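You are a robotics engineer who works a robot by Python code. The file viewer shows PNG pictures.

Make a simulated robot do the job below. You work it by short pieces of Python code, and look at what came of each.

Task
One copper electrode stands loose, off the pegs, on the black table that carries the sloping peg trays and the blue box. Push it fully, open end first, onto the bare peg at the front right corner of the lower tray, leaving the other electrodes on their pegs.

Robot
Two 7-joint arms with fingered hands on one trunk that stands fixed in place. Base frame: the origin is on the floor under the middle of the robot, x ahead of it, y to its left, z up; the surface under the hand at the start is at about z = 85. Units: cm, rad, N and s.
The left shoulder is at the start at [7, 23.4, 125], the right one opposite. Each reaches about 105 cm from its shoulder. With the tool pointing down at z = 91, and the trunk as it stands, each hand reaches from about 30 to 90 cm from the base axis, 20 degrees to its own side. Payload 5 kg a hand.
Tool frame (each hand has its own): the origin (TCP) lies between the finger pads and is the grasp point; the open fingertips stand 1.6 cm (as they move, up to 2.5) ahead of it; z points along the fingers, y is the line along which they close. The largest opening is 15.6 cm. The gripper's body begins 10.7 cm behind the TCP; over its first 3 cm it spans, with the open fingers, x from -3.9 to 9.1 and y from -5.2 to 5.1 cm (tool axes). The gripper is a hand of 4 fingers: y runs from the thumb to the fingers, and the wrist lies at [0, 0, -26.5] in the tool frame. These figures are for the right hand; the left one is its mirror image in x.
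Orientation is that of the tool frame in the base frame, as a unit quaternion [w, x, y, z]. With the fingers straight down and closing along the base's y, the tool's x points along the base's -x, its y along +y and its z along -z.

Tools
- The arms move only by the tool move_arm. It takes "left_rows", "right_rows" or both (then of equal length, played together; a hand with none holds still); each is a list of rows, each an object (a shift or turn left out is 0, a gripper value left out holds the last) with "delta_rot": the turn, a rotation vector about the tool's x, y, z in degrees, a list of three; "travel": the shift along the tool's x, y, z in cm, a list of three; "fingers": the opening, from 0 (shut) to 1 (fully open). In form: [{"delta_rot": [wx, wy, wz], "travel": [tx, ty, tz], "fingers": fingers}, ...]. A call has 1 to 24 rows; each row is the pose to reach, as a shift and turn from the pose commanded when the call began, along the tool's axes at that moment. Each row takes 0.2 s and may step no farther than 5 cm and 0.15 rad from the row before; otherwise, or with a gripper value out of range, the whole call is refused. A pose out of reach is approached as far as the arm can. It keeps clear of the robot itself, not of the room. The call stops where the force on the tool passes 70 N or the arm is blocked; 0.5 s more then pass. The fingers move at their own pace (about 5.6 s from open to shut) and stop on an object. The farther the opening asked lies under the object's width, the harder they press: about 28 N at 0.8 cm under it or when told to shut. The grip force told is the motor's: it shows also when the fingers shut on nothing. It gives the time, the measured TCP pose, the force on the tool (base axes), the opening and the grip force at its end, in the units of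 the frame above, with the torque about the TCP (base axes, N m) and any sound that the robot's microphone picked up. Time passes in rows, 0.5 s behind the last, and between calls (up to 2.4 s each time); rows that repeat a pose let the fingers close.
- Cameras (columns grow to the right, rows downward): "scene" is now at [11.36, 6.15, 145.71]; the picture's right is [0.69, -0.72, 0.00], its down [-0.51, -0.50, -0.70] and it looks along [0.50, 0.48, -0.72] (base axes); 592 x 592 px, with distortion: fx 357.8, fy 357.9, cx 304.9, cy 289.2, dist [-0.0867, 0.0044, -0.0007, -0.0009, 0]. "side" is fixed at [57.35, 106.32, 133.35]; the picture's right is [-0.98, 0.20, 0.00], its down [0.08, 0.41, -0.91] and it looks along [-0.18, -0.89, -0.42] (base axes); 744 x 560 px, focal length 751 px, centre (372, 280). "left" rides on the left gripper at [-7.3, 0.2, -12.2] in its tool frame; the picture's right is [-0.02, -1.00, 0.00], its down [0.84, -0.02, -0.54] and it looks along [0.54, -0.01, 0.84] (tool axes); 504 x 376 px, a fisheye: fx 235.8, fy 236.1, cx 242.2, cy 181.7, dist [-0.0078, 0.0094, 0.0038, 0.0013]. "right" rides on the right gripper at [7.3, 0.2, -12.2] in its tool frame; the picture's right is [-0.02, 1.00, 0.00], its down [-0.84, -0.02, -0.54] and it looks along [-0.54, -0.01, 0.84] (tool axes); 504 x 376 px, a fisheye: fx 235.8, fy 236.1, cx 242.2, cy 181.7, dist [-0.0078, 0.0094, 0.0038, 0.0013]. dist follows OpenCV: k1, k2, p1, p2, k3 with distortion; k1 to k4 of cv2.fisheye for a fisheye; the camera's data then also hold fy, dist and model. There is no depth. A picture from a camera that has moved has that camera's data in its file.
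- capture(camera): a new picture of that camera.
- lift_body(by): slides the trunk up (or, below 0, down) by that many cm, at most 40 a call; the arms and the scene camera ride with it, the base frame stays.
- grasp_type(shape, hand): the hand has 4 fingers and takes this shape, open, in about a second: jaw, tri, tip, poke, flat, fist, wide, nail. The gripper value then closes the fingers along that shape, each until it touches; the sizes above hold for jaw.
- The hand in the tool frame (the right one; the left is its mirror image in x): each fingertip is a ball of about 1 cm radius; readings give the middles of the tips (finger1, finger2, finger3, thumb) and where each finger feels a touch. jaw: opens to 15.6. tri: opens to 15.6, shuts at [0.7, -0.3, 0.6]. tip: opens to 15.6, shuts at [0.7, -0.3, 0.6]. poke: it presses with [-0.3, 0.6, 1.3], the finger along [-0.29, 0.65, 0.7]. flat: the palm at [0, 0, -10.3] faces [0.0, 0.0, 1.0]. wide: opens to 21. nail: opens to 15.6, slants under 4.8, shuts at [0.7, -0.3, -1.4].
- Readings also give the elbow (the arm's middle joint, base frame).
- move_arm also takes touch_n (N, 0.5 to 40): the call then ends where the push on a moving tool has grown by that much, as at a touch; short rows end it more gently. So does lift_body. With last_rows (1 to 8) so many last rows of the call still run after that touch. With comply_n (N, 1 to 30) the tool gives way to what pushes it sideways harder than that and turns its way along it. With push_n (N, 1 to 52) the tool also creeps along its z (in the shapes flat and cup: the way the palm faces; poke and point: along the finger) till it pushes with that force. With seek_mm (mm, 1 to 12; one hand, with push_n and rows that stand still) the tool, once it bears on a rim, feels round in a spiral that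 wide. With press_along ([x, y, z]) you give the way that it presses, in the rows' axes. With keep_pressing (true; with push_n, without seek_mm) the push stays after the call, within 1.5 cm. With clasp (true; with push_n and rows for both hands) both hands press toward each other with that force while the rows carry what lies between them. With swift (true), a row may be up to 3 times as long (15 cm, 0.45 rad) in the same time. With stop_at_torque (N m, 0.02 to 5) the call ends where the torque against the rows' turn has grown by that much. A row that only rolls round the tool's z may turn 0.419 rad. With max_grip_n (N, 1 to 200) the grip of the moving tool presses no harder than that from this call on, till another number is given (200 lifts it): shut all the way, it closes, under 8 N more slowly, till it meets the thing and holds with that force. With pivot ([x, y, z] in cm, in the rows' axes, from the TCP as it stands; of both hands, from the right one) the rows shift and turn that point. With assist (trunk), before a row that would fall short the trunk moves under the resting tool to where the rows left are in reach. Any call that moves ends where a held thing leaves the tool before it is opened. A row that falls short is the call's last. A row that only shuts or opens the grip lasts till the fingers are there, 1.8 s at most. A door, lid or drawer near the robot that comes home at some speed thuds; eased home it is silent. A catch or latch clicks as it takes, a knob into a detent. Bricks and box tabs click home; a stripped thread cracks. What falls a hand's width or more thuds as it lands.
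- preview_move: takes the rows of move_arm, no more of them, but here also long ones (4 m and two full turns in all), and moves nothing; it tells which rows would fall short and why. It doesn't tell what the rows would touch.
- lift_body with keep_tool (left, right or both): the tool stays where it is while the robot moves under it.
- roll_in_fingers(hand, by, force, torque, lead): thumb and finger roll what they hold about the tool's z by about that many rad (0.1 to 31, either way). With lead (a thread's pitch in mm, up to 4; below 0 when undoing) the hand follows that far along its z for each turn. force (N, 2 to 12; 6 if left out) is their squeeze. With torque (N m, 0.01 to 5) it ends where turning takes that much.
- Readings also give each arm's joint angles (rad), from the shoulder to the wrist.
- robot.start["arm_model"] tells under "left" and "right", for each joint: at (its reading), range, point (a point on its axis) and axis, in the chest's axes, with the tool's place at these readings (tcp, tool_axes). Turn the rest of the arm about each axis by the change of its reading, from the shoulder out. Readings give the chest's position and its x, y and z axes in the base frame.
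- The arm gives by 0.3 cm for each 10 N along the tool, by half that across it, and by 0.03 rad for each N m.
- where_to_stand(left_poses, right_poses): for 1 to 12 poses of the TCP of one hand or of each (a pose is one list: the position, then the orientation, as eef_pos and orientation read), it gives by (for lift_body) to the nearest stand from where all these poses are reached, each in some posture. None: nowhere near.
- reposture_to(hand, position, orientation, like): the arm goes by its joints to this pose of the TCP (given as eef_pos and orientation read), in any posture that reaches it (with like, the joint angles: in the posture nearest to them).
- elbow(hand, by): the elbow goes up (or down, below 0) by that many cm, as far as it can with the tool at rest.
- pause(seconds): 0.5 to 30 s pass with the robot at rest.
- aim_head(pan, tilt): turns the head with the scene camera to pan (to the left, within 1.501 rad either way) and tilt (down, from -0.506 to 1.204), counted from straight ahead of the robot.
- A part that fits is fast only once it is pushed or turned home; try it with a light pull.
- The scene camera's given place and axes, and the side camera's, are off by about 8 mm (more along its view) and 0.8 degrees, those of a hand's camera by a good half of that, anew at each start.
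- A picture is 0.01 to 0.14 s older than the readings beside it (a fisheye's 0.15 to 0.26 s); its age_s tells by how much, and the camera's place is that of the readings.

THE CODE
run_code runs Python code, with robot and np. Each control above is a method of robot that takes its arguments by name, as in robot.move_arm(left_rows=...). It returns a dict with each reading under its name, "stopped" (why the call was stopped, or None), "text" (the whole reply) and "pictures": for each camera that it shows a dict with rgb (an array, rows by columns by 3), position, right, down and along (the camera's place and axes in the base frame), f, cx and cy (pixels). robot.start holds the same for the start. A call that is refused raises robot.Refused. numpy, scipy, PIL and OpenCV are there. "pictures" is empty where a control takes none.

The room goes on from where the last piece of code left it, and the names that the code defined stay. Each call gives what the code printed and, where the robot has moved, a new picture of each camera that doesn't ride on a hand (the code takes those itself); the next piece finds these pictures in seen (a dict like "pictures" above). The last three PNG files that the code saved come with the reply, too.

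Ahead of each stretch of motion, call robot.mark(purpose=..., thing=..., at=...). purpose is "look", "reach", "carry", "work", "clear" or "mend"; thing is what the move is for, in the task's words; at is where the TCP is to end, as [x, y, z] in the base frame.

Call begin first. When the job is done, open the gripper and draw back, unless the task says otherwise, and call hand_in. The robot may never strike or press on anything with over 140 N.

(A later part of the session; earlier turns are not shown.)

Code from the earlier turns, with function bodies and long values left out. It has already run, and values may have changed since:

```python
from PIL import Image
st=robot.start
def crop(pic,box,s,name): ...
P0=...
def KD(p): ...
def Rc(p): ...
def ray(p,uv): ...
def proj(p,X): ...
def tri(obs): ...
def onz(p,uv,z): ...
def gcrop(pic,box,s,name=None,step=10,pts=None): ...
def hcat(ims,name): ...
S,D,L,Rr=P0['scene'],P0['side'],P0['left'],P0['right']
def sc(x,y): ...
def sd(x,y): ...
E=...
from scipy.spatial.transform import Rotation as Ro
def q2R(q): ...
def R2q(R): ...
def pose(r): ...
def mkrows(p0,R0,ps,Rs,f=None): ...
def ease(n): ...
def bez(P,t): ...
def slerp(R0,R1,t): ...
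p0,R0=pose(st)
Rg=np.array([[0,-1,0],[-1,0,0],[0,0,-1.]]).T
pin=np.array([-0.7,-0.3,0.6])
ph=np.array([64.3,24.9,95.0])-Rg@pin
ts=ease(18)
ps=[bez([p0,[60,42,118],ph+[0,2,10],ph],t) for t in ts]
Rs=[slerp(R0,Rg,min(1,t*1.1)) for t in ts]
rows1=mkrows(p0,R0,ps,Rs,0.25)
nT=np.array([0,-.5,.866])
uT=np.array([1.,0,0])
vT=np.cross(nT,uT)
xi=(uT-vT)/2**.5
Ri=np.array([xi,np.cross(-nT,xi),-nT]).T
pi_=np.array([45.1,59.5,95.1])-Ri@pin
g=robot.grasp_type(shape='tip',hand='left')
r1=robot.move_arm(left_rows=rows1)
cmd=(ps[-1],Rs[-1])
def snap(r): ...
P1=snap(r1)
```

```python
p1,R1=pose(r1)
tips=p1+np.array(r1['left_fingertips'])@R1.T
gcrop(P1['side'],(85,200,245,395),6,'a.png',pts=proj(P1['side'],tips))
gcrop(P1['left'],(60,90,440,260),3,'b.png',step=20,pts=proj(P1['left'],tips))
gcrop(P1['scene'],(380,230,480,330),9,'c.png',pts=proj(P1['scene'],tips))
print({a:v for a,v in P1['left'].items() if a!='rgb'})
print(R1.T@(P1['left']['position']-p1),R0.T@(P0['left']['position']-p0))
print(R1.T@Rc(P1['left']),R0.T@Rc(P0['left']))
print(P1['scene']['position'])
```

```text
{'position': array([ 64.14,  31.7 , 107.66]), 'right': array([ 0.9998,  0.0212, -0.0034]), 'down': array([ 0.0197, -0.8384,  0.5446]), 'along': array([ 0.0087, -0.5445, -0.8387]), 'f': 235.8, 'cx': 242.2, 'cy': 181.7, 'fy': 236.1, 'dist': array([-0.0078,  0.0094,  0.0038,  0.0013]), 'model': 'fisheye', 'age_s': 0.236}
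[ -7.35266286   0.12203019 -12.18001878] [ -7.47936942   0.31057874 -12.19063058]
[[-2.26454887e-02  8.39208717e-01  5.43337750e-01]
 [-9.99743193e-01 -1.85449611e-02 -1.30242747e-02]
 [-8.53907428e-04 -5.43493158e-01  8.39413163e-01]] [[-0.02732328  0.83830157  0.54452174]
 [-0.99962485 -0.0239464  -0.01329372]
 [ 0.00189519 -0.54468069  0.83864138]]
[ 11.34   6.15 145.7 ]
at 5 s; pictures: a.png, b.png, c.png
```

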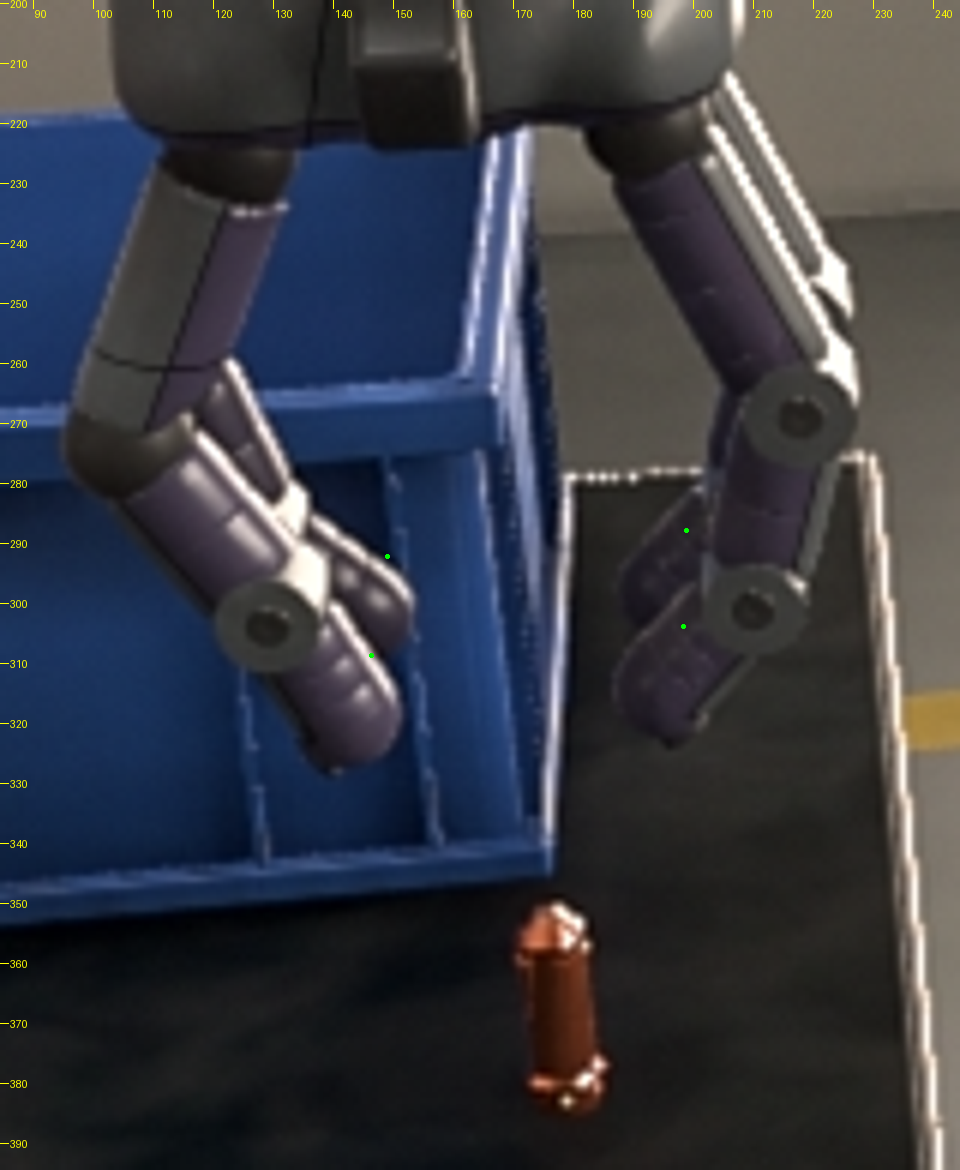

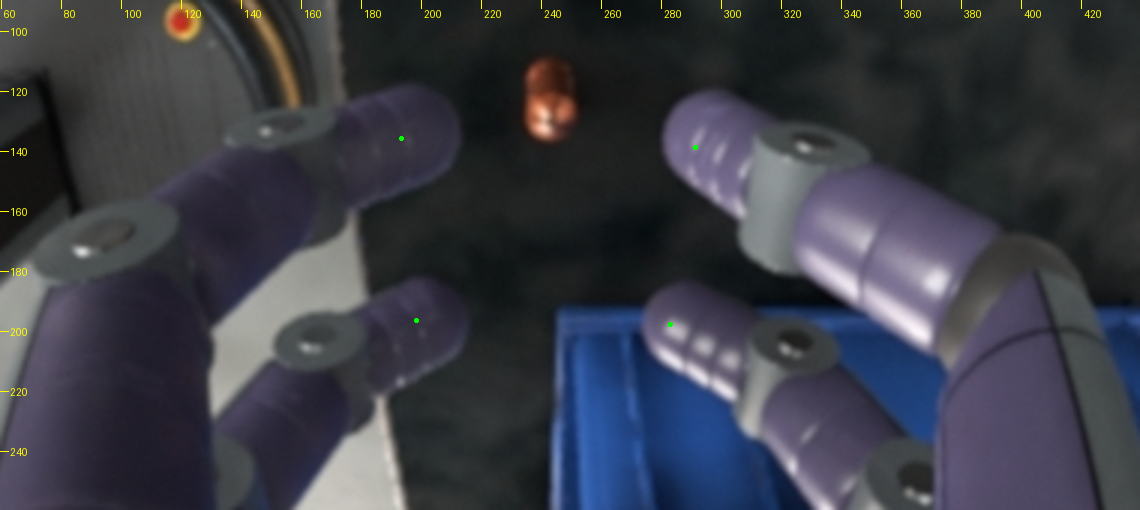

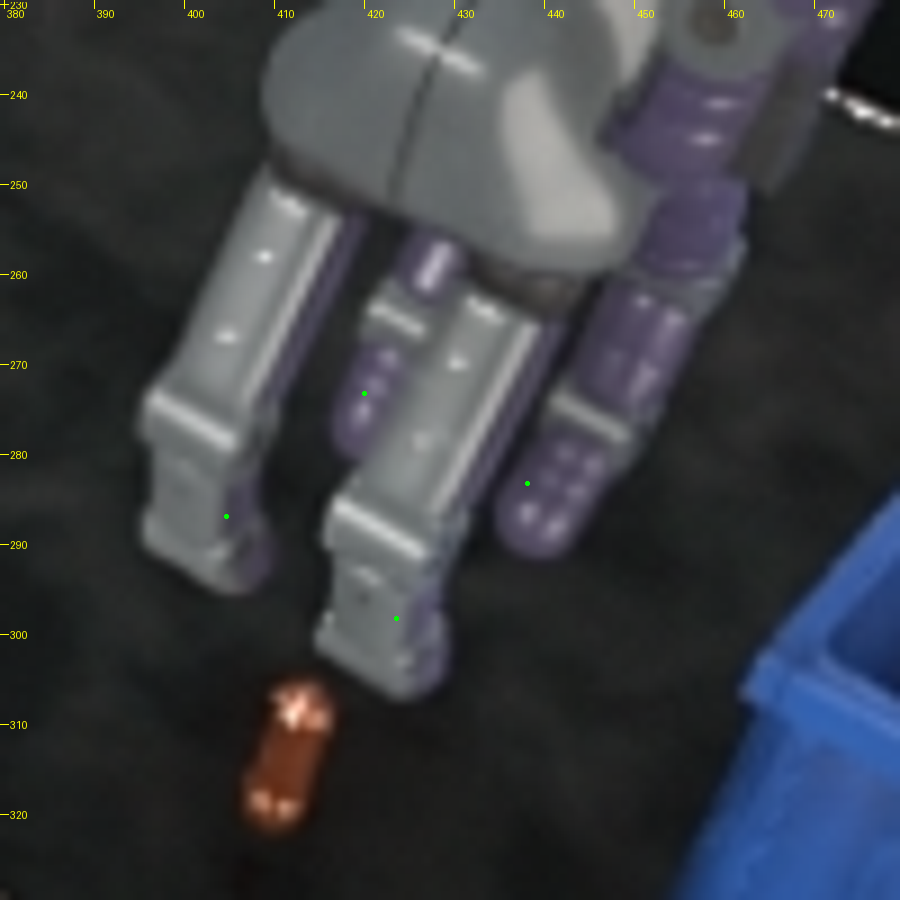

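```python
def tipsW(r,h='left'):
    return np.array(r[h+'_eef_pos'])+np.array(r[h+'_fingertips'])@q2R(r[h+'_orientation']).T
tl,tr=tipsW(st),tipsW(st,'right')
gcrop(D,(180,60,390,170),5,'a.png',pts=proj(D,np.r_[tl,tr]))
hcat([gcrop(S,(215,90,335,155),6,pts=proj(S,tl)),gcrop(S,(438,215,488,260),8,pts=proj(S,tr))],'b.png')
a=gcrop(L,(70,110,410,220),3,step=20,pts=proj(L,tl)); b=gcrop(Rr,(70,110,410,220),3,step=20,pts=proj(Rr,tr))
Image.fromarray(np.vstack([np.array(a),np.array(b)])).save('c.png')
```

```text
at 5 s; pictures: a.png, b.png, c.png
```

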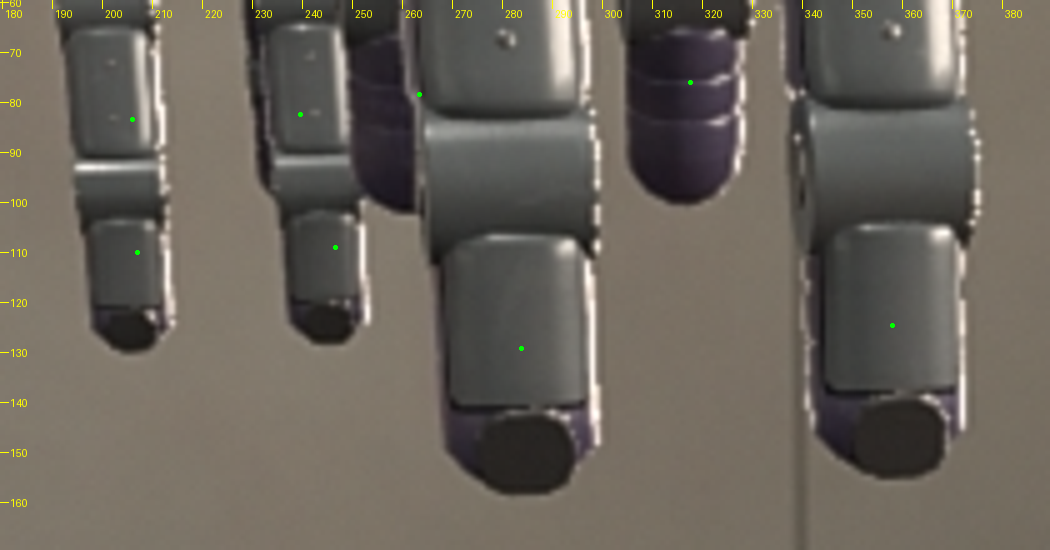

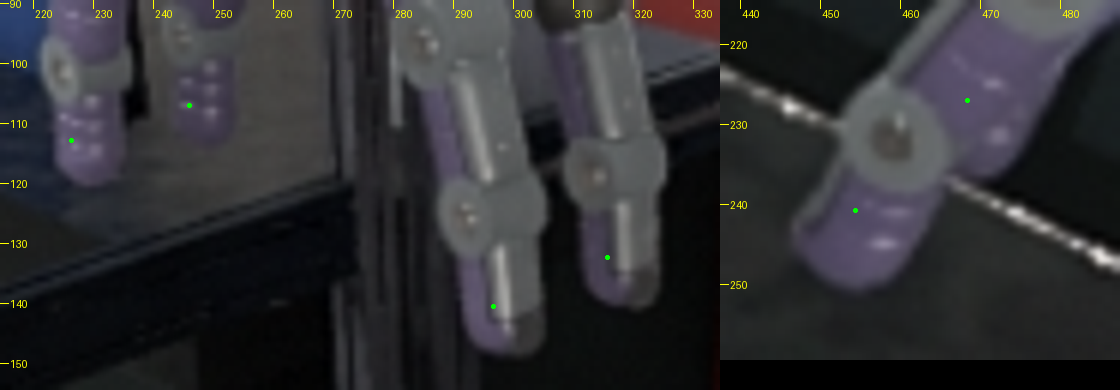

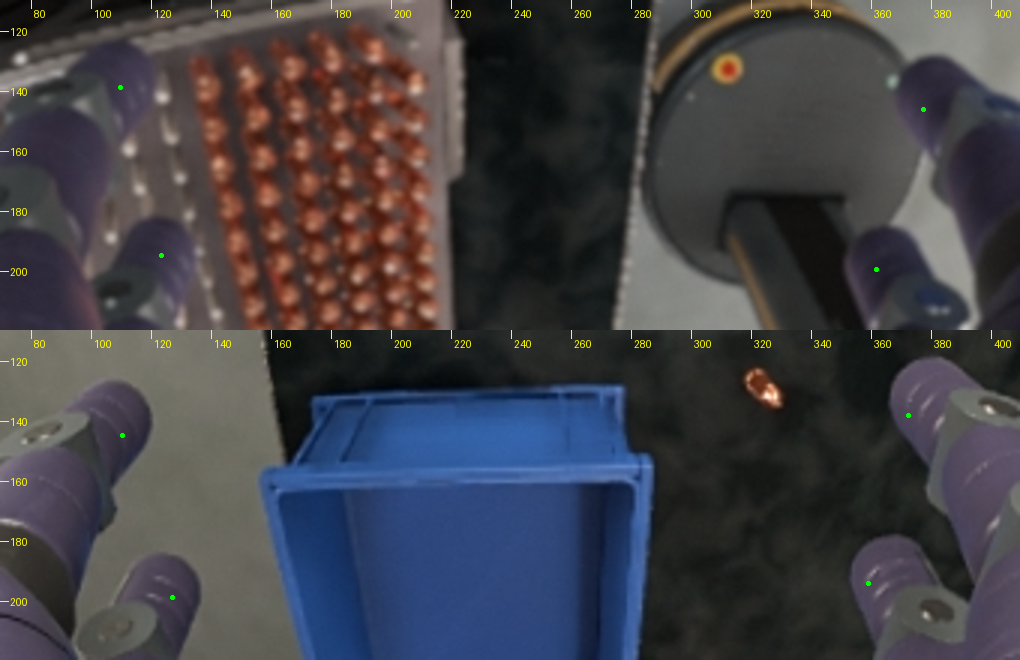

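```python
from scipy.optimize import least_squares
PS=[P0,P1]
# observations: (shot, cam, kind, id, uv, sigma)
OB=[]
def ot(s,c,h,d,sg=0.7):
    for i,uv in d.items(): OB.append((s,c,'tip',(h,i),uv,sg))
ot(0,'side','left',{0:(284.1,142.3),1:(357.4,139.4),2:(316.7,88.9),3:(261.6,90.8)})
ot(0,'side','right',{1:(206.1,121.6),0:(245.4,120.0)})
ot(1,'side','left',{3:(143.0,319.3),0:(195.2,314.7),2:(145.5,300.8),1:(195.7,297.5)})
ot(0,'scene','left',{1:(229.2,115.0),0:(248.5,108.7),2:(298.5,142.5),3:(317.8,134.5)},.5)
ot(0,'scene','right',{0:(454.5,244.1)},.5)
ot(1,'scene','left',{2:(439.3,286.9),3:(420.9,276.2),0:(405.3,290.9),1:(424.8,302.5)},.5)
ot(0,'left','left',{0:(107.8,137.2),1:(122.2,194.5),3:(382.2,142.8),2:(364.2,197.8)},1)
ot(1,'left','left',{0:(196.2,134.2),3:(297.2,136.2),1:(200.8,196.5),2:(288.8,197.8)},.7)
ot(0,'right','right',{3:(106.2,141.2),2:(123.8,197.2),0:(380.5,133.8),1:(366.2,190.8)},1)
PT={}
def op(name,X,obs,sg=0.7):
    PT.setdefault(name,np.array(X,float))
    for s,c,uv in obs: OB.append((s,c,'pt',name,uv,sg))
def oe(h,obs,sg=0.6):
    for s,c,uv in obs: OB.append((s,c,'el',h,uv,sg))
oe(1,[(0,'side',(176.8,351)),(0,'scene',(413.5,307)),(0,'left',(381.5,41)),(0,'right',(327.5,133.5)),(1,'left',(242.2,130.5))])
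oe(0,[(0,'side',(179,381.5)),(0,'scene',(410,319)),(0,'left',(372,39.5)),(0,'right',(321.5,126)),(1,'left',(242.3,115.5))])
op('tc',[56.9,43.3,84],[(0,'scene',(328,297)),(0,'right',(402,97.5)),(0,'left',(291.5,57.5)),(0,'side',(247,470))],1.5)
op('wall',[48.9,55.7,94.6],[(0,'scene',sc(738,548)),(0,'left',(229,103.3)),(0,'side',sd(85,248))],1)
def ol(s,c,d,sg=0.7,h=0):
    for ij,uv in d.items(): OB.append((s,c,'lat',ij+(h,),uv,sg))
for j,(a,b,c) in enumerate(E):
    ol(0,'scene',{(0,j+1):sc(*a)});ol(0,'left',{(0,j+1):b},1);ol(0,'side',{(0,j+1):sd(*c)},.5)
ol(0,'scene',{(1,0):sc(537,572),(9,0):sc(35,853),(5,0):sc(298,705)});ol(0,'left',{(1,0):(208,139.5),(2,0):(208.4,152),(3,0):(208.8,163.7),(4,0):(209.4,175)},1)
def s3(x,y): return (330+x/3-.5,400+y/3-.5)
ol(0,'side',{(1,0):sd(508,275),(2,0):sd(658,257),(3,0):sd(805,239),(4,0):sd(952,220),(1,5):sd(762,396),(2,5):sd(946,371),(8,5):s3(1187,142),(4,5):s3(784,195)},.5)
CN=['scene','side','left','right']
def nomtips(r,h):
    t=np.array(r[h+'_fingertips'],float).copy()
    if r[h+'_gripper_force']<1:
        t[:,0]=np.sign(t[:,0])*2.2; t[:,1]=np.sign(t[:,1])*np.abs(t[:,1]).mean(); t[:,2]=t[:,2].mean()
    return t
def unpack(x):
    o={};k=0
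    for c in CN: o[c]=x[k:k+6];k+=6
    o['rp']=x[k:k+6];k+=6
    o['el']=x[k:k+4];k+=4
    o['lat']=x[k:k+9];k+=9
    for n in PT:o[n]=x[k:k+3];k+=3
    o['lp']=x[k:].reshape(-1,6)
    return o
def hpose(o,s,h):
    r=PS[s]['r'] if h=='left' else st
    d=o['lp'][s] if h=='left' else o['rp']
    return np.array(r[h+'_eef_pos'])+d[:3],Ro.from_rotvec(d[3:]).as_matrix()@q2R(r[h+'_orientation'])
MT={'left':(np.array([-7.35,.2,-12.2]),Rc(dict(right=[-.025,-1,0],down=[.8387,-.021,-.544],along=[.544,-.013,.839]))),
    'right':(np.array([7.35,.2,-12.2]),Rc(dict(right=[-.025,1,0],down=[-.8387,-.021,-.544],along=[-.544,-.013,.839])))}
def setcam(p,pos,R):
    q=dict(p);q['position']=pos;q['right'],q['down'],q['along']=R.T;return q
def cam(o,s,c):
    p=PS[s][c];d=o[c];dR=Ro.from_rotvec(d[3:]).as_matrix()
    if c in MT:
        hp,hR=hpose(o,s,c); return setcam(p,hp+hR@(MT[c][0]+d[:3]),hR@MT[c][1]@dR)
    return setcam(p,p['position']+d[:3],Rc(p)@dR)
def latf(o):
    a=o['lat'];return a[:3],Ro.from_rotvec(a[3:6]).as_matrix()@np.array([uT,vT,nT]).T,a[6],a[7]
def latp(o,i,j,h=0):
    O,R,a,b=latf(o);return O+R@np.array([-i*a,j*b,-h*o['lat'][8]])
def resid(x,show=False):
    o=unpack(x);res=[];cs={}
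    for s,c,kind,idn,uv,sg in OB:
        if (s,c) not in cs: cs[s,c]=cam(o,s,c)
        if kind=='tip':
            hp,hR=hpose(o,s,idn[0]);X=hp+hR@nomtips(PS[s]['r'],idn[0])[idn[1]]
        elif kind=='pt':X=o[idn]
        elif kind=='el':X=o['el'][:3]+[0,0,idn*o['el'][3]]
        else:X=latp(o,*idn)
        e=proj(cs[s,c],X)-uv;res+=list(e/sg)
        if show and np.abs(e/sg).max()>1.7:print(s,c,kind,idn,e.round(1))
    for c in CN:
        k=.55 if c in MT else 1
        res+=list(o[c][:3]/(.6*k))+list(o[c][3:]/(.01*k))
    for d in list(o['lp'])+[o['rp']]: res+=list(d[:3]/.07)+list(d[3:]/.002)
    res+=[(o['lat'][8]-.6)/.5]
    return np.array(res)
def solve():
    x0=np.r_[np.zeros(30),[64.3,24.9,84.3,4],[45,59.3,95.6,0,0,0,2.5,2.5,.6],np.concatenate([PT[n] for n in PT]),np.zeros(6*len(PS))]
    s=least_squares(resid,x0,loss='soft_l1');resid(s.x,True)
    sdv=np.sqrt(np.diag(np.linalg.inv(s.jac.T@s.jac)))
    return unpack(s.x),unpack(sdv)
np.set_printoptions(precision=3,suppress=True,linewidth=150)
O,SD=solve()
for k in O:print(k,O[k],SD[k])
gcrop(P1['left'],(222,100,262,145),18,'a.png',pts=proj(cam(O,1,'left'),[O['el'][:3],O['el'][:3]+[0,0,O['el'][3]]]))
LP=np.array([latp(O,i,j) for i in range(13) for j in range(6)])
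gcrop(S,(60,190,280,350),5,'b.png',step=20,pts=proj(cam(O,0,'scene'),LP))
gcrop(D,(330,400,744,560),3,'c.png',step=20,pts=proj(cam(O,0,'side'),LP))
```

```text
scene [ 0.098 -0.202 -0.192  0.01  -0.004 -0.009] [0.254 0.214 0.229 0.004 0.004 0.003]
side [ 0.257  0.036  0.29   0.013  0.007 -0.008] [0.213 0.227 0.168 0.002 0.003 0.003]
left [0.325 0.281 0.249 0.008 0.005 0.004] [0.061 0.064 0.059 0.004 0.004 0.002]
right [-0.475 -0.081  0.36   0.004 -0.003  0.002] [0.077 0.099 0.069 0.004 0.004 0.003]
rp [-0.064  0.041 -0.028 -0.     0.001  0.   ] [0.078 0.073 0.062 0.002 0.002 0.002]
el [63.98  24.749 85.178  4.173] [0.076 0.084 0.137 0.107]
lat [44.986 59.063 96.531 -0.011 -0.001  0.003  2.516  2.463  0.6  ] [0.113 0.119 0.127 0.003 0.005 0.005 0.014 0.028 0.5  ]
tc [56.853 42.889 84.722] [0.157 0.241 0.255]
wall [48.769 55.558 95.433] [0.127 0.189 0.181]
lp [[ 0.068 -0.022  0.029 -0.001 -0.001  0.002]
 [-0.006 -0.013 -0.001 -0.    -0.     0.   ]] [[0.091 0.069 0.069 0.002 0.002 0.002]
 [0.064 0.063 0.063 0.002 0.002 0.002]]
at 5 s; pictures: a.png, b.png, c.png
```

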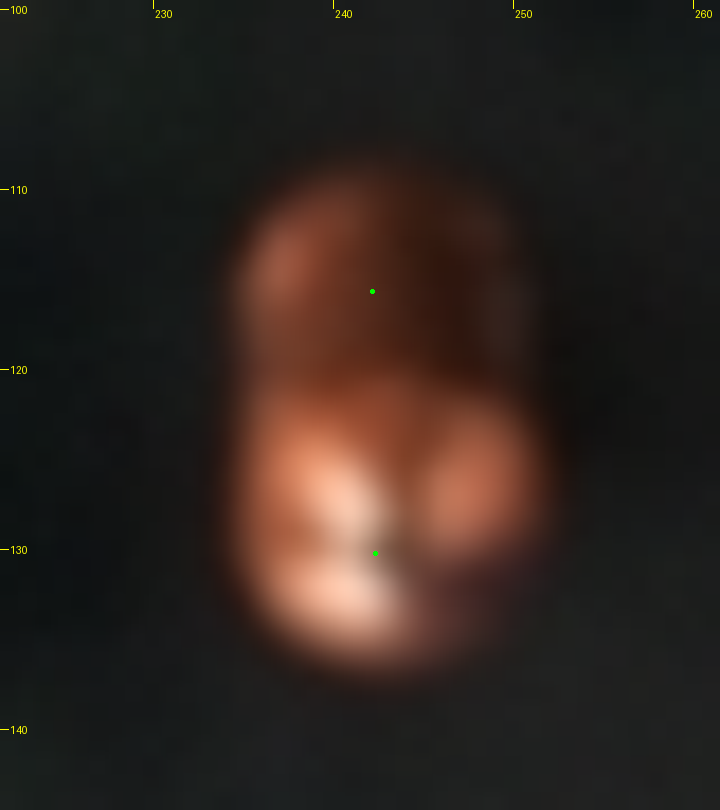

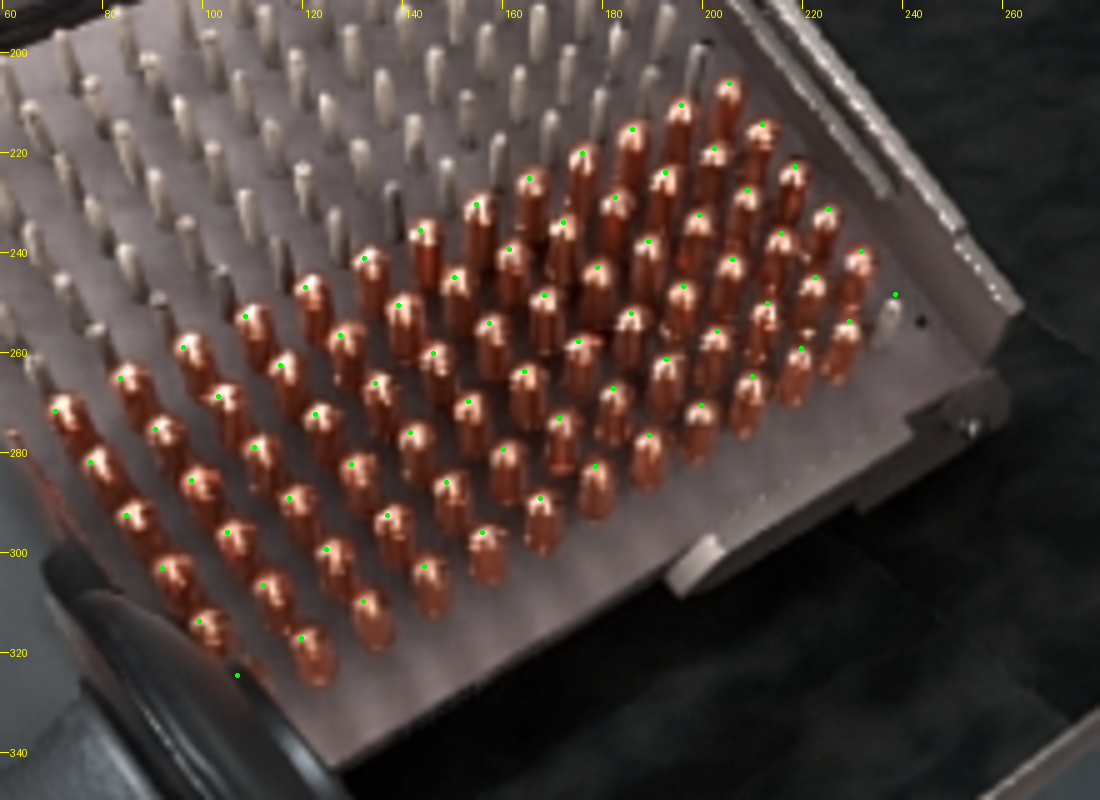

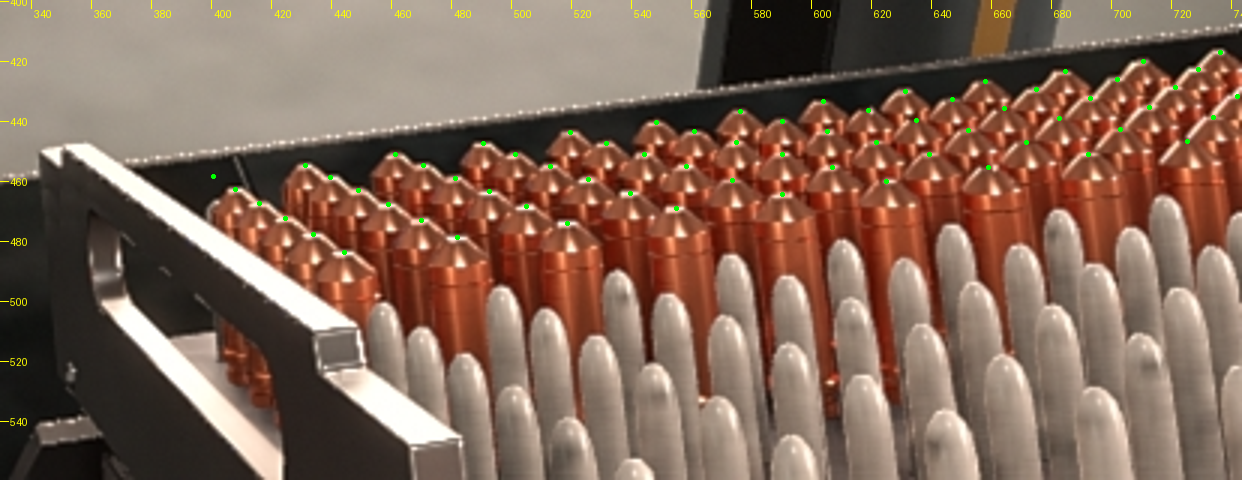

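```python
TO,TR,_,_=latf(O)
def tray(X): return (np.array(X)-TO)@TR
def untray(t): return TO+np.array(t)@TR.T
def onpl(p,uv,X0,n):
    d=ray(p,uv);return p['position']+d*((X0-p['position'])@n)/(d@n)
cS,cD,cL=cam(O,0,'scene'),cam(O,0,'side'),cam(O,0,'left')
print('wall',tray(O['wall']))
for u in (3.4,3.6):
  print(u,[tray(onpl(cD,sd(*q),untray([u,0,0]),TR[:,0])).round(2).tolist() for q in [(104,246),(143,240),(595,548),(606,612),(767,728)]])
for u in (4.2,4.4):
  print(u,[tray(onpl(cD,sd(*q),untray([u,0,0]),TR[:,0])).round(2).tolist() for q in [(66,250),(106,243),(523,553),(535,622),(684,738)]])
print('scene inner face',[tray(onpl(cS,sc(*q),untray([3.5,0,0]),TR[:,0])).round(2).tolist() for q in [(733,556),(700,618),(668,468),(668,456),(400,150),(560,470)]])
print('peg',tray(tri([(cS,sc(592,545)),(cL,(207.5,124.3)),(cD,sd(358,337))])[0]),tray(tri([(cS,sc(576,592)),(cL,(199.5,119))])[0]))
print('peg tips',[tray(onpl(cD,sd(*q),latp(O,0,j),TR[:,1])).round(2).tolist() for j,q in [(6,(640,503)),(7,(703,544)),(8,(778,588)),(8,(750,680)),(8,(815,675))]])
print('el',[tray(onpl(cD,sd(*q),latp(O,0,5),TR[:,1])).round(2).tolist() for q in [(745,397),(778,394),(713,438),(815,430),(716,470)]])
print('lip',[tray(tri([(cS,sc(*a)),(cL,b)])[0]).round(2) for a,b in [((330,885),(222,168)),((615,700),(222,123))]])
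c1=cam(O,1,'side');cl=cam(O,1,'left');hp,hR=hpose(O,1,'left')
def s6(x,y):return(85+x/6-.5,200+y/6-.5)
for nm,q,xx in [('th dip',(266,626),-3.25),('th pip',(118,447),-2.2),('f dip',(753,608),-3.25),('f pip',(801,416),-3.3)]:
    print(nm,((onpl(c1,s6(*q),hp+hR@[xx,0,0],hR[:,0])-hp)@hR).round(2))
```

```text
wall [ 3.77  -3.606  0.763]
3.4 [[3.4, -3.85, 0.71], [3.4, 0.33, 1.29], [3.4, 25.09, 1.33], [3.4, 25.25, 0.78], [3.4, 29.72, 0.81]]
3.6 [[3.6, -2.51, 0.89], [3.6, 1.58, 1.46], [3.6, 25.82, 1.5], [3.6, 25.98, 0.96], [3.6, 30.35, 0.99]]
4.2 [[4.2, -2.74, 0.87], [4.2, 1.75, 1.5], [4.2, 25.54, 1.48], [4.2, 25.73, 0.9], [4.2, 30.08, 0.93]]
4.4 [[4.4, -1.3, 1.06], [4.4, 3.09, 1.68], [4.4, 26.32, 1.66], [4.4, 26.51, 1.1], [4.4, 30.76, 1.12]]
scene inner face [[3.5, -3.59, 0.78], [3.5, -3.61, -4.42], [3.5, 0.45, 1.06], [3.5, 0.66, 1.63], [3.5, 17.07, 0.06], [3.5, 4.95, -6.04]]
peg [ 0.012 -0.152 -0.685] [ 0.055 -0.147 -4.543]
peg tips [[-0.05, 14.78, -0.58], [-0.03, 17.24, -0.59], [-0.07, 19.7, -0.59], [0.35, 19.7, -1.5], [-0.38, 19.7, -1.55]]
el [[-2.29, 12.31, 0.02], [-2.73, 12.31, 0.0], [-1.81, 12.31, -0.44], [-3.18, 12.31, -0.51], [-1.8, 12.31, -0.84]]
lip [array([-13.38,  -4.91,  -6.21]), array([-1.5 , -4.68, -4.23])]
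th dip [-3.25 -4.06 -1.85]
th pip [-2.2  -6.34 -5.19]
f dip [-3.25  4.72 -1.43]
f pip [-3.3   5.9  -5.29]
at 5 s; pictures: none, as the robot has not moved
```

```python
def finger_pts(op_):
    y=op_/2+1; k=(2.9-y)/1.22
    ch=[[(y,.6),(4.72-1.0*k,-1.43+.18*k),(5.9-.6*k,-5.29+.3*k)],[(-y,.6),(-4.06+.96*k,-1.85+.15*k),(-6.34+.6*k,-5.19+.3*k)]]
    P=[];r=[]
    for x in(-2.2,2.2):
        for c in ch:
            c=np.array(c)
            for t in np.linspace(0,1,12):
                P.append([x,*(c[0]+t*(c[1]-c[0]))]);r.append(1+.15*t*t)
            for t in np.linspace(0,1,6):
                P.append([x,*(c[1]+t*(c[2]-c[1]))]);r.append(1.2)
    return np.array(P),np.array(r)
NB=np.array([(-2.5*i,2.5*j) for i in range(5) for j in range(5) if i+j])
def dbox(P,lo,hi):
    q=np.maximum(np.array(lo)-P,P-np.array(hi));return np.linalg.norm(np.maximum(q,0),axis=1)+np.minimum(q.max(1),0)
def dseg(Q,a,b):
    a=np.array(a);b=np.array(b);t=np.clip((Q-a)@(b-a)/((b-a)@(b-a)),0,1);return np.linalg.norm(Q-a-t[:,None]*(b-a),axis=1)
def clear(P,r):
    rad=np.linalg.norm(P[:,None,:2]-NB[None],axis=2).min(1);Q=np.c_[rad,P[:,2]]
    de=np.minimum.reduce([dseg(Q,(0,0),(.22,0)),dseg(Q,(.22,0),(.68,-.47)),dseg(Q,(.68,-.47),(.68,-4.4))])
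    dw=np.minimum(dbox(P,(3.45,-3.6,-5),(4.15,30,.85)),dbox(P,(3.45,.5,-5),(4.15,25,1.5)))
    return (de-r).min(),(dw-r).min()
def Rtray(psi,th):
    x=np.array([np.cos(psi),np.sin(psi),0]);z=np.array([0,0,-1.])
    return np.array([x,np.cross(z,x),z]).T@Ro.from_rotvec([0,th,0]).as_matrix()
def minh(psi,th,xa,op_,m=.2):
    P,r=finger_pts(op_);Q=(P-[xa,0,.6])@Rtray(np.radians(psi),np.radians(th)).T
    for h in np.arange(4,-1.6,-.1):
        c=clear(Q+[0,0,h],r)
        if min(c)<m: return '%4.1f%s'%(h+.1,'ew'[int(np.argmin(c))])
    return '-1.5 '
for xa in(-2.2,):
  for op_ in (1.35,2.0,0):
    print('xa',xa,'open',op_,' tilt: -15 0 10 20 30 40')
    for psi in range(-180,61,15): print(psi,[minh(psi,th,xa,op_) for th in(-15,0,10,20,30,40)])
```

```text
xa -2.2 open 1.35  tilt: -15 0 10 20 30 40
-180 [' 2.0e', ' 1.1e', ' 1.1e', ' 1.1e', ' 1.1e', ' 1.1e']
-165 [' 2.3e', ' 1.2e', ' 1.0e', ' 1.0e', ' 1.0e', ' 1.0e']
-150 [' 2.2e', ' 1.1e', ' 0.6e', ' 0.6e', ' 0.6e', ' 0.7e']
-135 [' 1.1e', ' 0.2e', ' 0.2e', ' 0.2e', ' 0.3w', ' 0.6w']
-120 [' 0.6e', ' 0.6e', ' 0.6e', ' 0.6e', ' 0.6e', ' 1.0w']
-105 [' 1.0e', ' 1.0e', ' 1.0e', ' 1.0e', ' 1.2w', ' 1.4w']
-90 [' 1.1e', ' 1.1e', ' 1.1e', ' 1.1w', ' 1.2w', ' 1.3w']
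-75 [' 3.0w', ' 1.9w', ' 1.1w', ' 1.0e', ' 1.0e', ' 1.0e']
-60 [' 3.2w', ' 2.1w', ' 1.3w', ' 0.6e', ' 0.6e', ' 0.7e']
-45 [' 3.2w', ' 2.1w', ' 1.3w', ' 0.6w', ' 0.1e', ' 0.2e']
-30 [' 3.2w', ' 2.0w', ' 1.3w', ' 0.6e', ' 0.6e', ' 0.6e']
-15 [' 3.8w', ' 2.6w', ' 1.9w', ' 1.2w', ' 1.0e', ' 1.0e']
0 [' 3.9w', ' 2.7w', ' 2.0w', ' 1.2w', ' 1.1e', ' 1.1e']
15 [' 3.9w', ' 2.8w', ' 2.0w', ' 1.2w', ' 1.0e', ' 1.0e']
30 [' 3.8w', ' 2.7w', ' 1.9w', ' 1.2w', ' 0.6e', ' 0.6e']
45 [' 3.9w', ' 2.7w', ' 2.0w', ' 1.2w', ' 0.6w', ' 0.2e']
60 [' 3.9w', ' 2.8w', ' 2.0w', ' 1.2w', ' 0.6e', ' 0.6e']
xa -2.2 open 2.0  tilt: -15 0 10 20 30 40
-180 [' 2.2e', ' 1.2e', ' 1.2e', ' 1.2e', ' 1.2e', ' 1.2e']
-165 [' 2.2e', ' 1.1e', ' 1.1e', ' 1.1e', ' 1.1e', ' 1.1e']
-150 [' 2.4e', ' 1.2e', ' 0.7e', ' 0.7e', ' 0.7e', ' 0.7e']
-135 [' 1.4e', ' 0.5e', ' 0.5e', ' 0.5e', ' 0.5e', ' 0.8w']
-120 [' 0.7e', ' 0.7e', ' 0.7e', ' 0.7e', ' 0.8w', ' 1.0w']
-105 [' 1.1e', ' 1.1e', ' 1.1e', ' 1.1e', ' 1.3w', ' 1.6w']
-90 [' 1.2e', ' 1.3w', ' 1.4w', ' 1.5w', ' 1.6w', ' 1.7w']
-75 [' 3.2w', ' 2.0w', ' 1.3w', ' 1.2w', ' 1.3w', ' 1.3w']
-60 [' 3.2w', ' 2.1w', ' 1.3w', ' 0.7e', ' 0.7e', ' 0.7e']
-45 [' 3.2w', ' 2.0w', ' 1.3w', ' 0.6w', ' 0.1e', ' 0.1e']
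-30 [' 3.3w', ' 1.9w', ' 1.2w', ' 0.8w', ' 0.7e', ' 0.7e']
-15 [' 3.8w', ' 2.6w', ' 1.9w', ' 1.2w', ' 1.1e', ' 1.1e']
0 [' 3.9w', ' 2.7w', ' 2.0w', ' 1.2w', ' 1.2e', ' 1.2e']
15 [' 3.9w', ' 2.8w', ' 2.0w', ' 1.2w', ' 1.1e', ' 1.1e']
30 [' 3.8w', ' 2.6w', ' 1.8w', ' 1.2w', ' 0.7e', ' 0.7e']
45 [' 3.9w', ' 2.7w', ' 1.9w', ' 1.2w', ' 0.6w', ' 0.4e']
60 [' 3.9w', ' 2.8w', ' 2.0w', ' 1.2w', ' 0.7w', ' 0.7w']
xa -2.2 open 0  tilt: -15 0 10 20 30 40
-180 [' 1.9e', ' 0.8e', ' 0.6e', ' 0.6e', ' 0.6e', ' 0.6e']
-165 [' 2.3e', ' 1.2e', ' 0.5e', ' 0.6e', ' 0.6e', ' 0.7e']
-150 [' 1.7e', ' 0.6e', ' 0.2e', ' 0.3e', ' 0.4e', ' 0.6e']
-135 [' 0.6e', '-0.2e', '-0.2e', '-0.1e', ' 0.1w', ' 0.5w']
-120 [' 0.3e', ' 0.2e', ' 0.2e', ' 0.2e', ' 0.5w', ' 1.0w']
-105 [' 0.5e', ' 0.5e', ' 0.4e', ' 0.5w', ' 0.8w', ' 1.1w']
-90 [' 0.6e', ' 0.6e', ' 0.6e', ' 0.6e', ' 0.7w', ' 0.9w']
-75 [' 2.2w', ' 1.0w', ' 0.5e', ' 0.6e', ' 0.6e', ' 0.7e']
-60 [' 3.1w', ' 2.0w', ' 1.3w', ' 0.5w', ' 0.4e', ' 0.6e']
-45 [' 3.2w', ' 2.1w', ' 1.3w', ' 0.6w', '-0.0e', ' 0.1e']
-30 [' 3.2w', ' 2.1w', ' 1.3w', ' 0.6w', ' 0.3e', ' 0.4e']
-15 [' 3.7w', ' 2.5w', ' 1.7w', ' 1.1w', ' 0.4w', ' 0.5e']
0 [' 3.9w', ' 2.7w', ' 2.0w', ' 1.2w', ' 0.6w', ' 0.5e']
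15 [' 3.9w', ' 2.8w', ' 2.0w', ' 1.2w', ' 0.5w', ' 0.4e']
30 [' 3.9w', ' 2.7w', ' 2.0w', ' 1.2w', ' 0.6w', ' 0.2e']
45 [' 3.9w', ' 2.8w', ' 2.0w', ' 1.2w', ' 0.5w', ' 0.1e']
60 [' 3.8w', ' 2.7w', ' 1.9w', ' 1.1w', ' 0.3w', ' 0.4e']
at 5 s; pictures: none, as the robot has not moved
```

```python
TH=np.radians(10)
pin=np.array([-2.2,0,.6])
Rg2=Rg@Ro.from_rotvec([0,TH,0]).as_matrix()
G=O['el'][:3]+[0,0,O['el'][3]-1.15]
pg=G-Rg2@pin
hp,hR=hpose(O,1,'left')
G0=hp+hR@pin
ts=ease(8)
Rs=[slerp(hR,Rg2,min(1,1.4*t)) for t in ts]
ps=[bez([G0,G+[0,0,4],G+[0,0,2],G],t)-R@pin for t,R in zip(ts,Rs)]
rows=mkrows(hp,hR,ps,Rs,2.6/15.6)
pv=robot.preview_move(left_rows=rows)['text'];print(pv)
if pv.startswith('every row'):
    robot.mark(purpose='reach',thing='loose copper electrode',at=pg.tolist())
    r2=robot.move_arm(left_rows=rows);print(r2['text'],pg,R2q(Rg2))
    P2=snap(r2);PS.append(P2);O['lp']=np.r_[O['lp'],np.zeros((1,6))]
    def show(s,extra,centre,rad=(45,28,80),sc_=(8,12,5)):
        hp,hR=hpose(O,s,'left');X=np.r_[hp+nomtips(PS[s]['r'],'left')@hR.T,extra]
        for c,rd,k,nm in zip(('side','scene','left'),rad,sc_,'abc'):
            cc=cam(O,s,c);u,v=proj(cc,centre).astype(int)
            box=(u-rd,v-int(rd*.8),u+rd,v+int(rd*.8));print(c,box,k,proj(cc,X).round(1).tolist())
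            gcrop(cc,box,k,nm+'.png',pts=proj(cc,X))
    show(2,[O['el'][:3],O['el'][:3]+[0,0,O['el'][3]]],G)
```

```text
every row is in reach
left fingertips at the last pose, as now bent (base frame): [[61.0, 24.7, 88.3], [61.0, 20.4, 89.1], [66.8, 20.4, 89.1], [66.8, 24.8, 88.3]]
time: 7.1
left_eef_pos: [64.12, 22.73, 89.14]
left_orientation: [0.06, 0.707, -0.702, 0.061]
left_ft_force: [0.0, -0.7, -0.2]
left_moment: [-0.01, -0.02, -0.02]
left_opening: 2.53
left_gripper_force: 0.1
left_shape: tip
left_fingertips: [[-2.2, 2.26, 0.69], [2.18, 2.24, 0.67], [2.24, -2.24, 0.73], [-2.19, -2.32, 0.61]]
left_joint angles: [-1.056, 2.393, 0.555, 1.517, -0.894, 0.932, 0.323]
left_elbow: [31.87, 46.13, 135.75]
right_eef_pos: [56.31, 9.62, 115.88]
right_orientation: [-0.001, 0.0, 1.0, 0.0]
right_ft_force: [0.4, 0.1, 0.1]
right_moment: [0.02, -0.02, -0.01]
right_opening: 15.61
right_gripper_force: 0.1
right_shape: jaw
right_fingertips: [[2.25, 8.69, 0.66], [-2.23, 8.72, 0.59], [-2.26, -8.67, 0.58], [2.2, -8.67, 0.61]]
right_joint angles: [1.511, 0.195, -1.124, 1.676, 1.555, -2.011, -0.108]
right_elbow: [41.96, -27.39, 124.7]
left joints allow a turn about the tool's z of: [3.316, -2.793]
trunk travel left (down, up): [-63.6, 30.4]
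chest position: [0.1, 0.02, 125.1]
chest axes: [[1.0, 0.0, -0.0002], [0.0, 1.0, -0.0003], [0.0002, 0.0003, 1.0]]
head pan, tilt: [0.768, 0.798] [63.98  22.686 89.174] [0.061628416716219346, 0.7044160264027587, -0.7044160264027587, 0.061628416716219346]
side (np.int64(132), np.int64(323), np.int64(222), np.int64(395)) 8 [[195.4, 358.6], [194.9, 336.5], [157.5, 339.7], [156.6, 362.3], [179.5, 381.1], [176.2, 351.1]]
scene (np.int64(384), np.int64(288), np.int64(440), np.int64(332)) 12 [[407.3, 316.0], [425.8, 324.7], [436.8, 312.8], [418.5, 304.6], [409.9, 319.4], [414.1, 306.7]]
left (np.int64(164), np.int64(71), np.int64(324), np.int64(199)) 5 [[207.5, 133.7], [210.8, 196.2], [278.6, 197.2], [286.2, 135.5], [244.3, 112.6], [245.2, 146.7]]
at 7 s; pictures: scene, side, a.png, b.png, c.png
```

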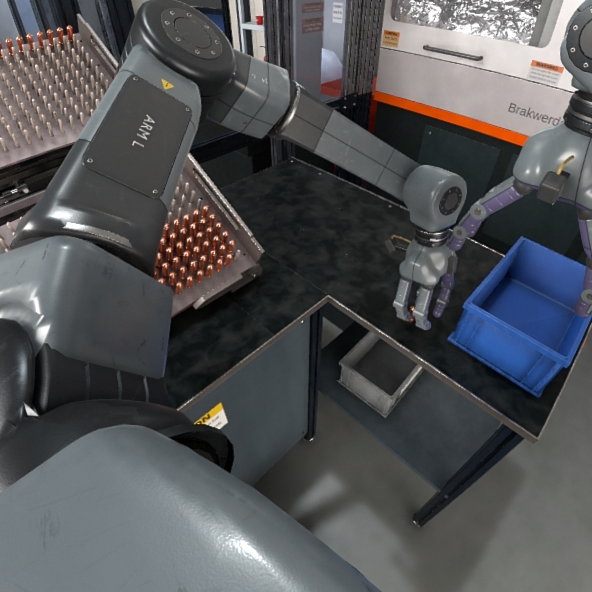

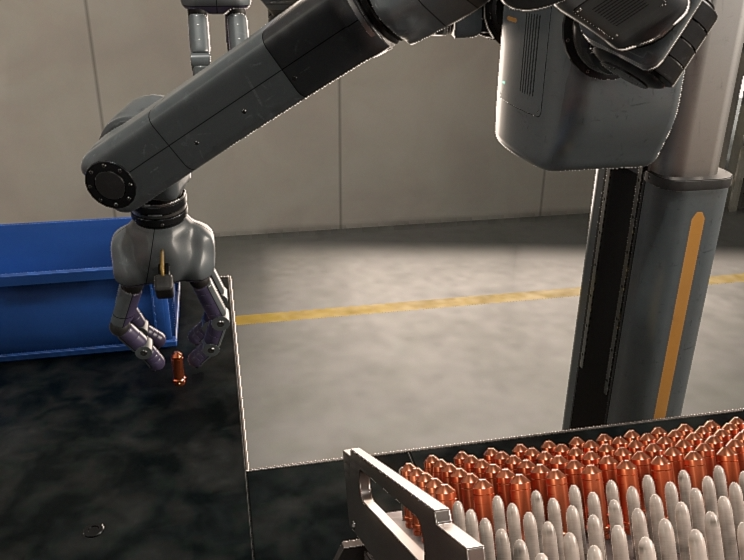

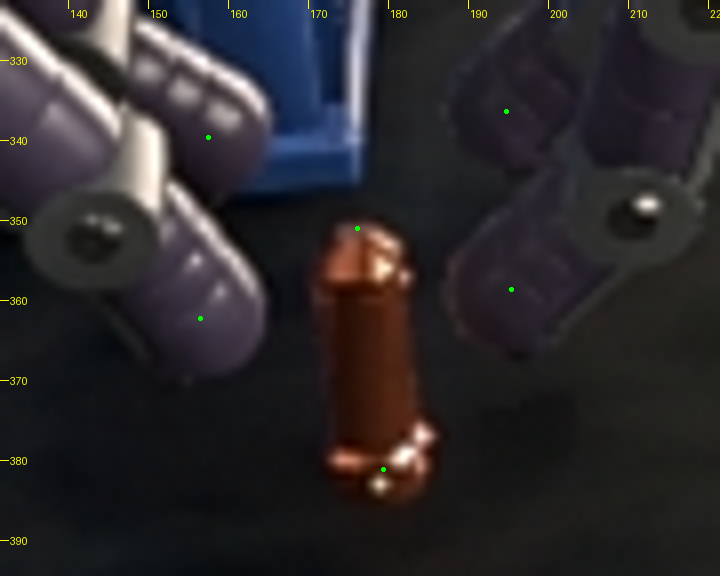

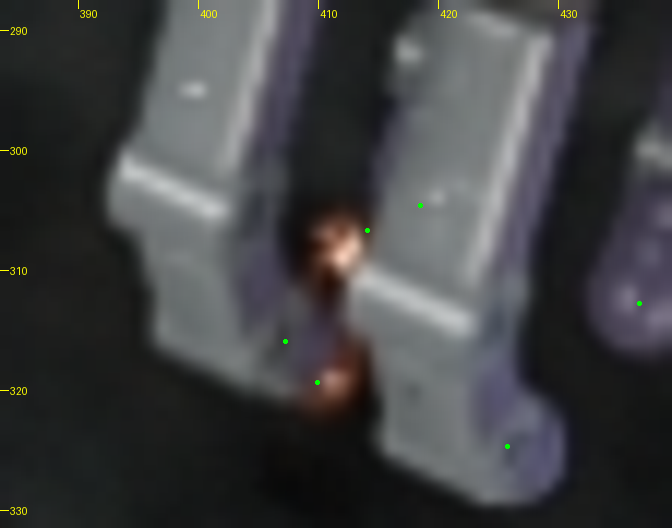

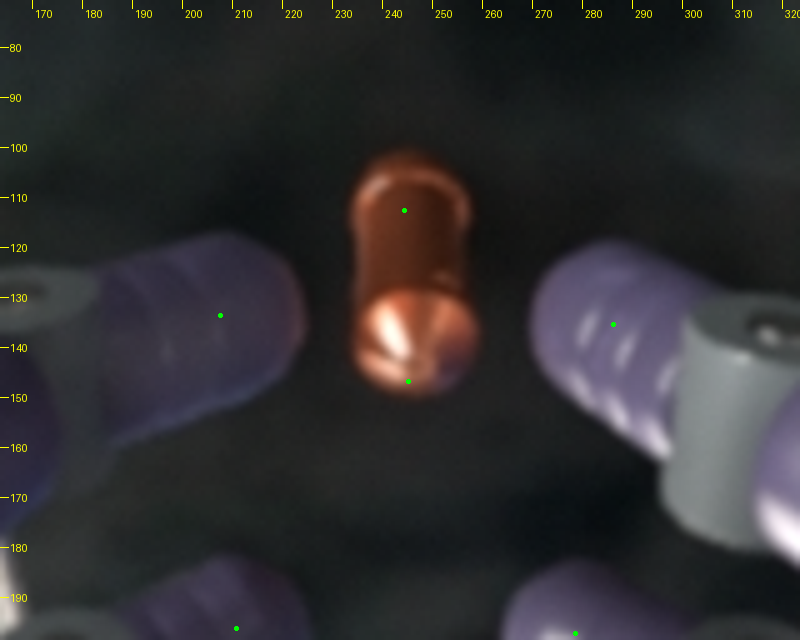

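```python
oe(1,[(2,'left',(246.6,143.3))],.5);oe(0,[(2,'left',(245.7,110.7))],.7)
ot(2,'left','left',{0:(207.8,133.7),3:(286.4,135.5)},.5)
ot(2,'side','left',{0:(195.7,358.3),3:(156.2,361.2),2:(157.3,339.2),1:(195.5,336.2)},.5)
ot(2,'scene','left',{1:(426.2,325.1),2:(436.8,312.8)},.4)
O,SD=solve()
for k in ('left','el','lp','lat'):print(k,O[k],SD[k])
hp,hR=hpose(O,2,'left');pin=np.array([-2.2,0,.66])
print('pinch',hp+hR@pin)
```

```text
1 side tip ('left', 2) [-0.1  1.2]
left [0.337 0.296 0.243 0.009 0.006 0.004] [0.051 0.05  0.053 0.003 0.003 0.002]
el [64.011 24.806 85.181  4.103] [0.057 0.075 0.109 0.088]
lp [[ 0.07  -0.008  0.022 -0.    -0.     0.002]
 [ 0.012  0.02  -0.014  0.    -0.001  0.   ]
 [-0.025 -0.073  0.025  0.    -0.     0.   ]] [[0.091 0.065 0.066 0.002 0.002 0.003]
 [0.051 0.059 0.056 0.002 0.002 0.002]
 [0.054 0.07  0.061 0.002 0.002 0.002]]
lat [44.983 59.078 96.53  -0.011 -0.001  0.004  2.515  2.463  0.6  ] [0.106 0.112 0.119 0.003 0.004 0.004 0.013 0.027 0.5  ]
pinch [64.082 24.712 88.14 ]
at 7 s; pictures: none, as the robot has not moved
```

```python
pc=hp+[-.06,.09,0]
robot.mark(purpose='reach',thing='loose copper electrode',at=pc.tolist())
r3=robot.move_arm(left_rows=mkrows(hp,hR,[pc,pc],[hR,hR],[.14,0]),max_grip_n=15)
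def brief(r):
    print(r['stopped'],'\n'.join(x for x in r['text'].split('\n') if not x.startswith(('right','chest','head','trunk'))))
brief(r3)
def add(r):
    P=snap(r);PS.append(P);O['lp']=np.r_[O['lp'],np.zeros((1,6))];return len(PS)-1
s=add(r3);show(s,[O['el'][:3],O['el'][:3]+[0,0,O['el'][3]]],G)
```

```text
None time: 9.1
left_eef_pos: [64.13, 22.8, 89.3]
left_orientation: [0.059, 0.706, -0.703, 0.062]
left_ft_force: [0.2, -0.9, -0.1]
left_moment: [-0.01, 0.01, -0.01]
left_opening: 0.58
left_gripper_force: 13.3
left_shape: tip
left_fingertips: [[-2.15, 1.44, 0.66], [2.16, 0.72, 0.55], [2.24, -0.71, 0.5], [-2.2, -1.28, 0.58]]
left_touch: [[-2.11, 0.75, 0.61], -, -, [-1.95, -0.7, 0.62]]
left_joint angles: [-1.054, 2.389, 0.555, 1.518, -0.895, 0.932, 0.321]
left_elbow: [31.75, 46.1, 135.83]
left joints allow a turn about the tool's z of: [3.316, -2.793]
side (np.int64(132), np.int64(323), np.int64(222), np.int64(395)) 8 [[188.1, 358.0], [182.0, 336.0], [170.1, 336.3], [164.7, 359.8], [179.2, 381.2], [176.0, 351.7]]
scene (np.int64(384), np.int64(288), np.int64(440), np.int64(332)) 12 [[409.5, 313.2], [429.4, 319.4], [433.3, 315.6], [416.2, 306.1], [409.8, 319.2], [413.9, 306.8]]
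left (np.int64(164), np.int64(71), np.int64(324), np.int64(199)) 5 [[222.0, 134.6], [234.0, 197.3], [255.7, 199.0], [269.8, 135.4], [244.5, 111.8], [245.6, 144.5]]
at 9 s; pictures: scene, side, a.png, b.png, c.png
```

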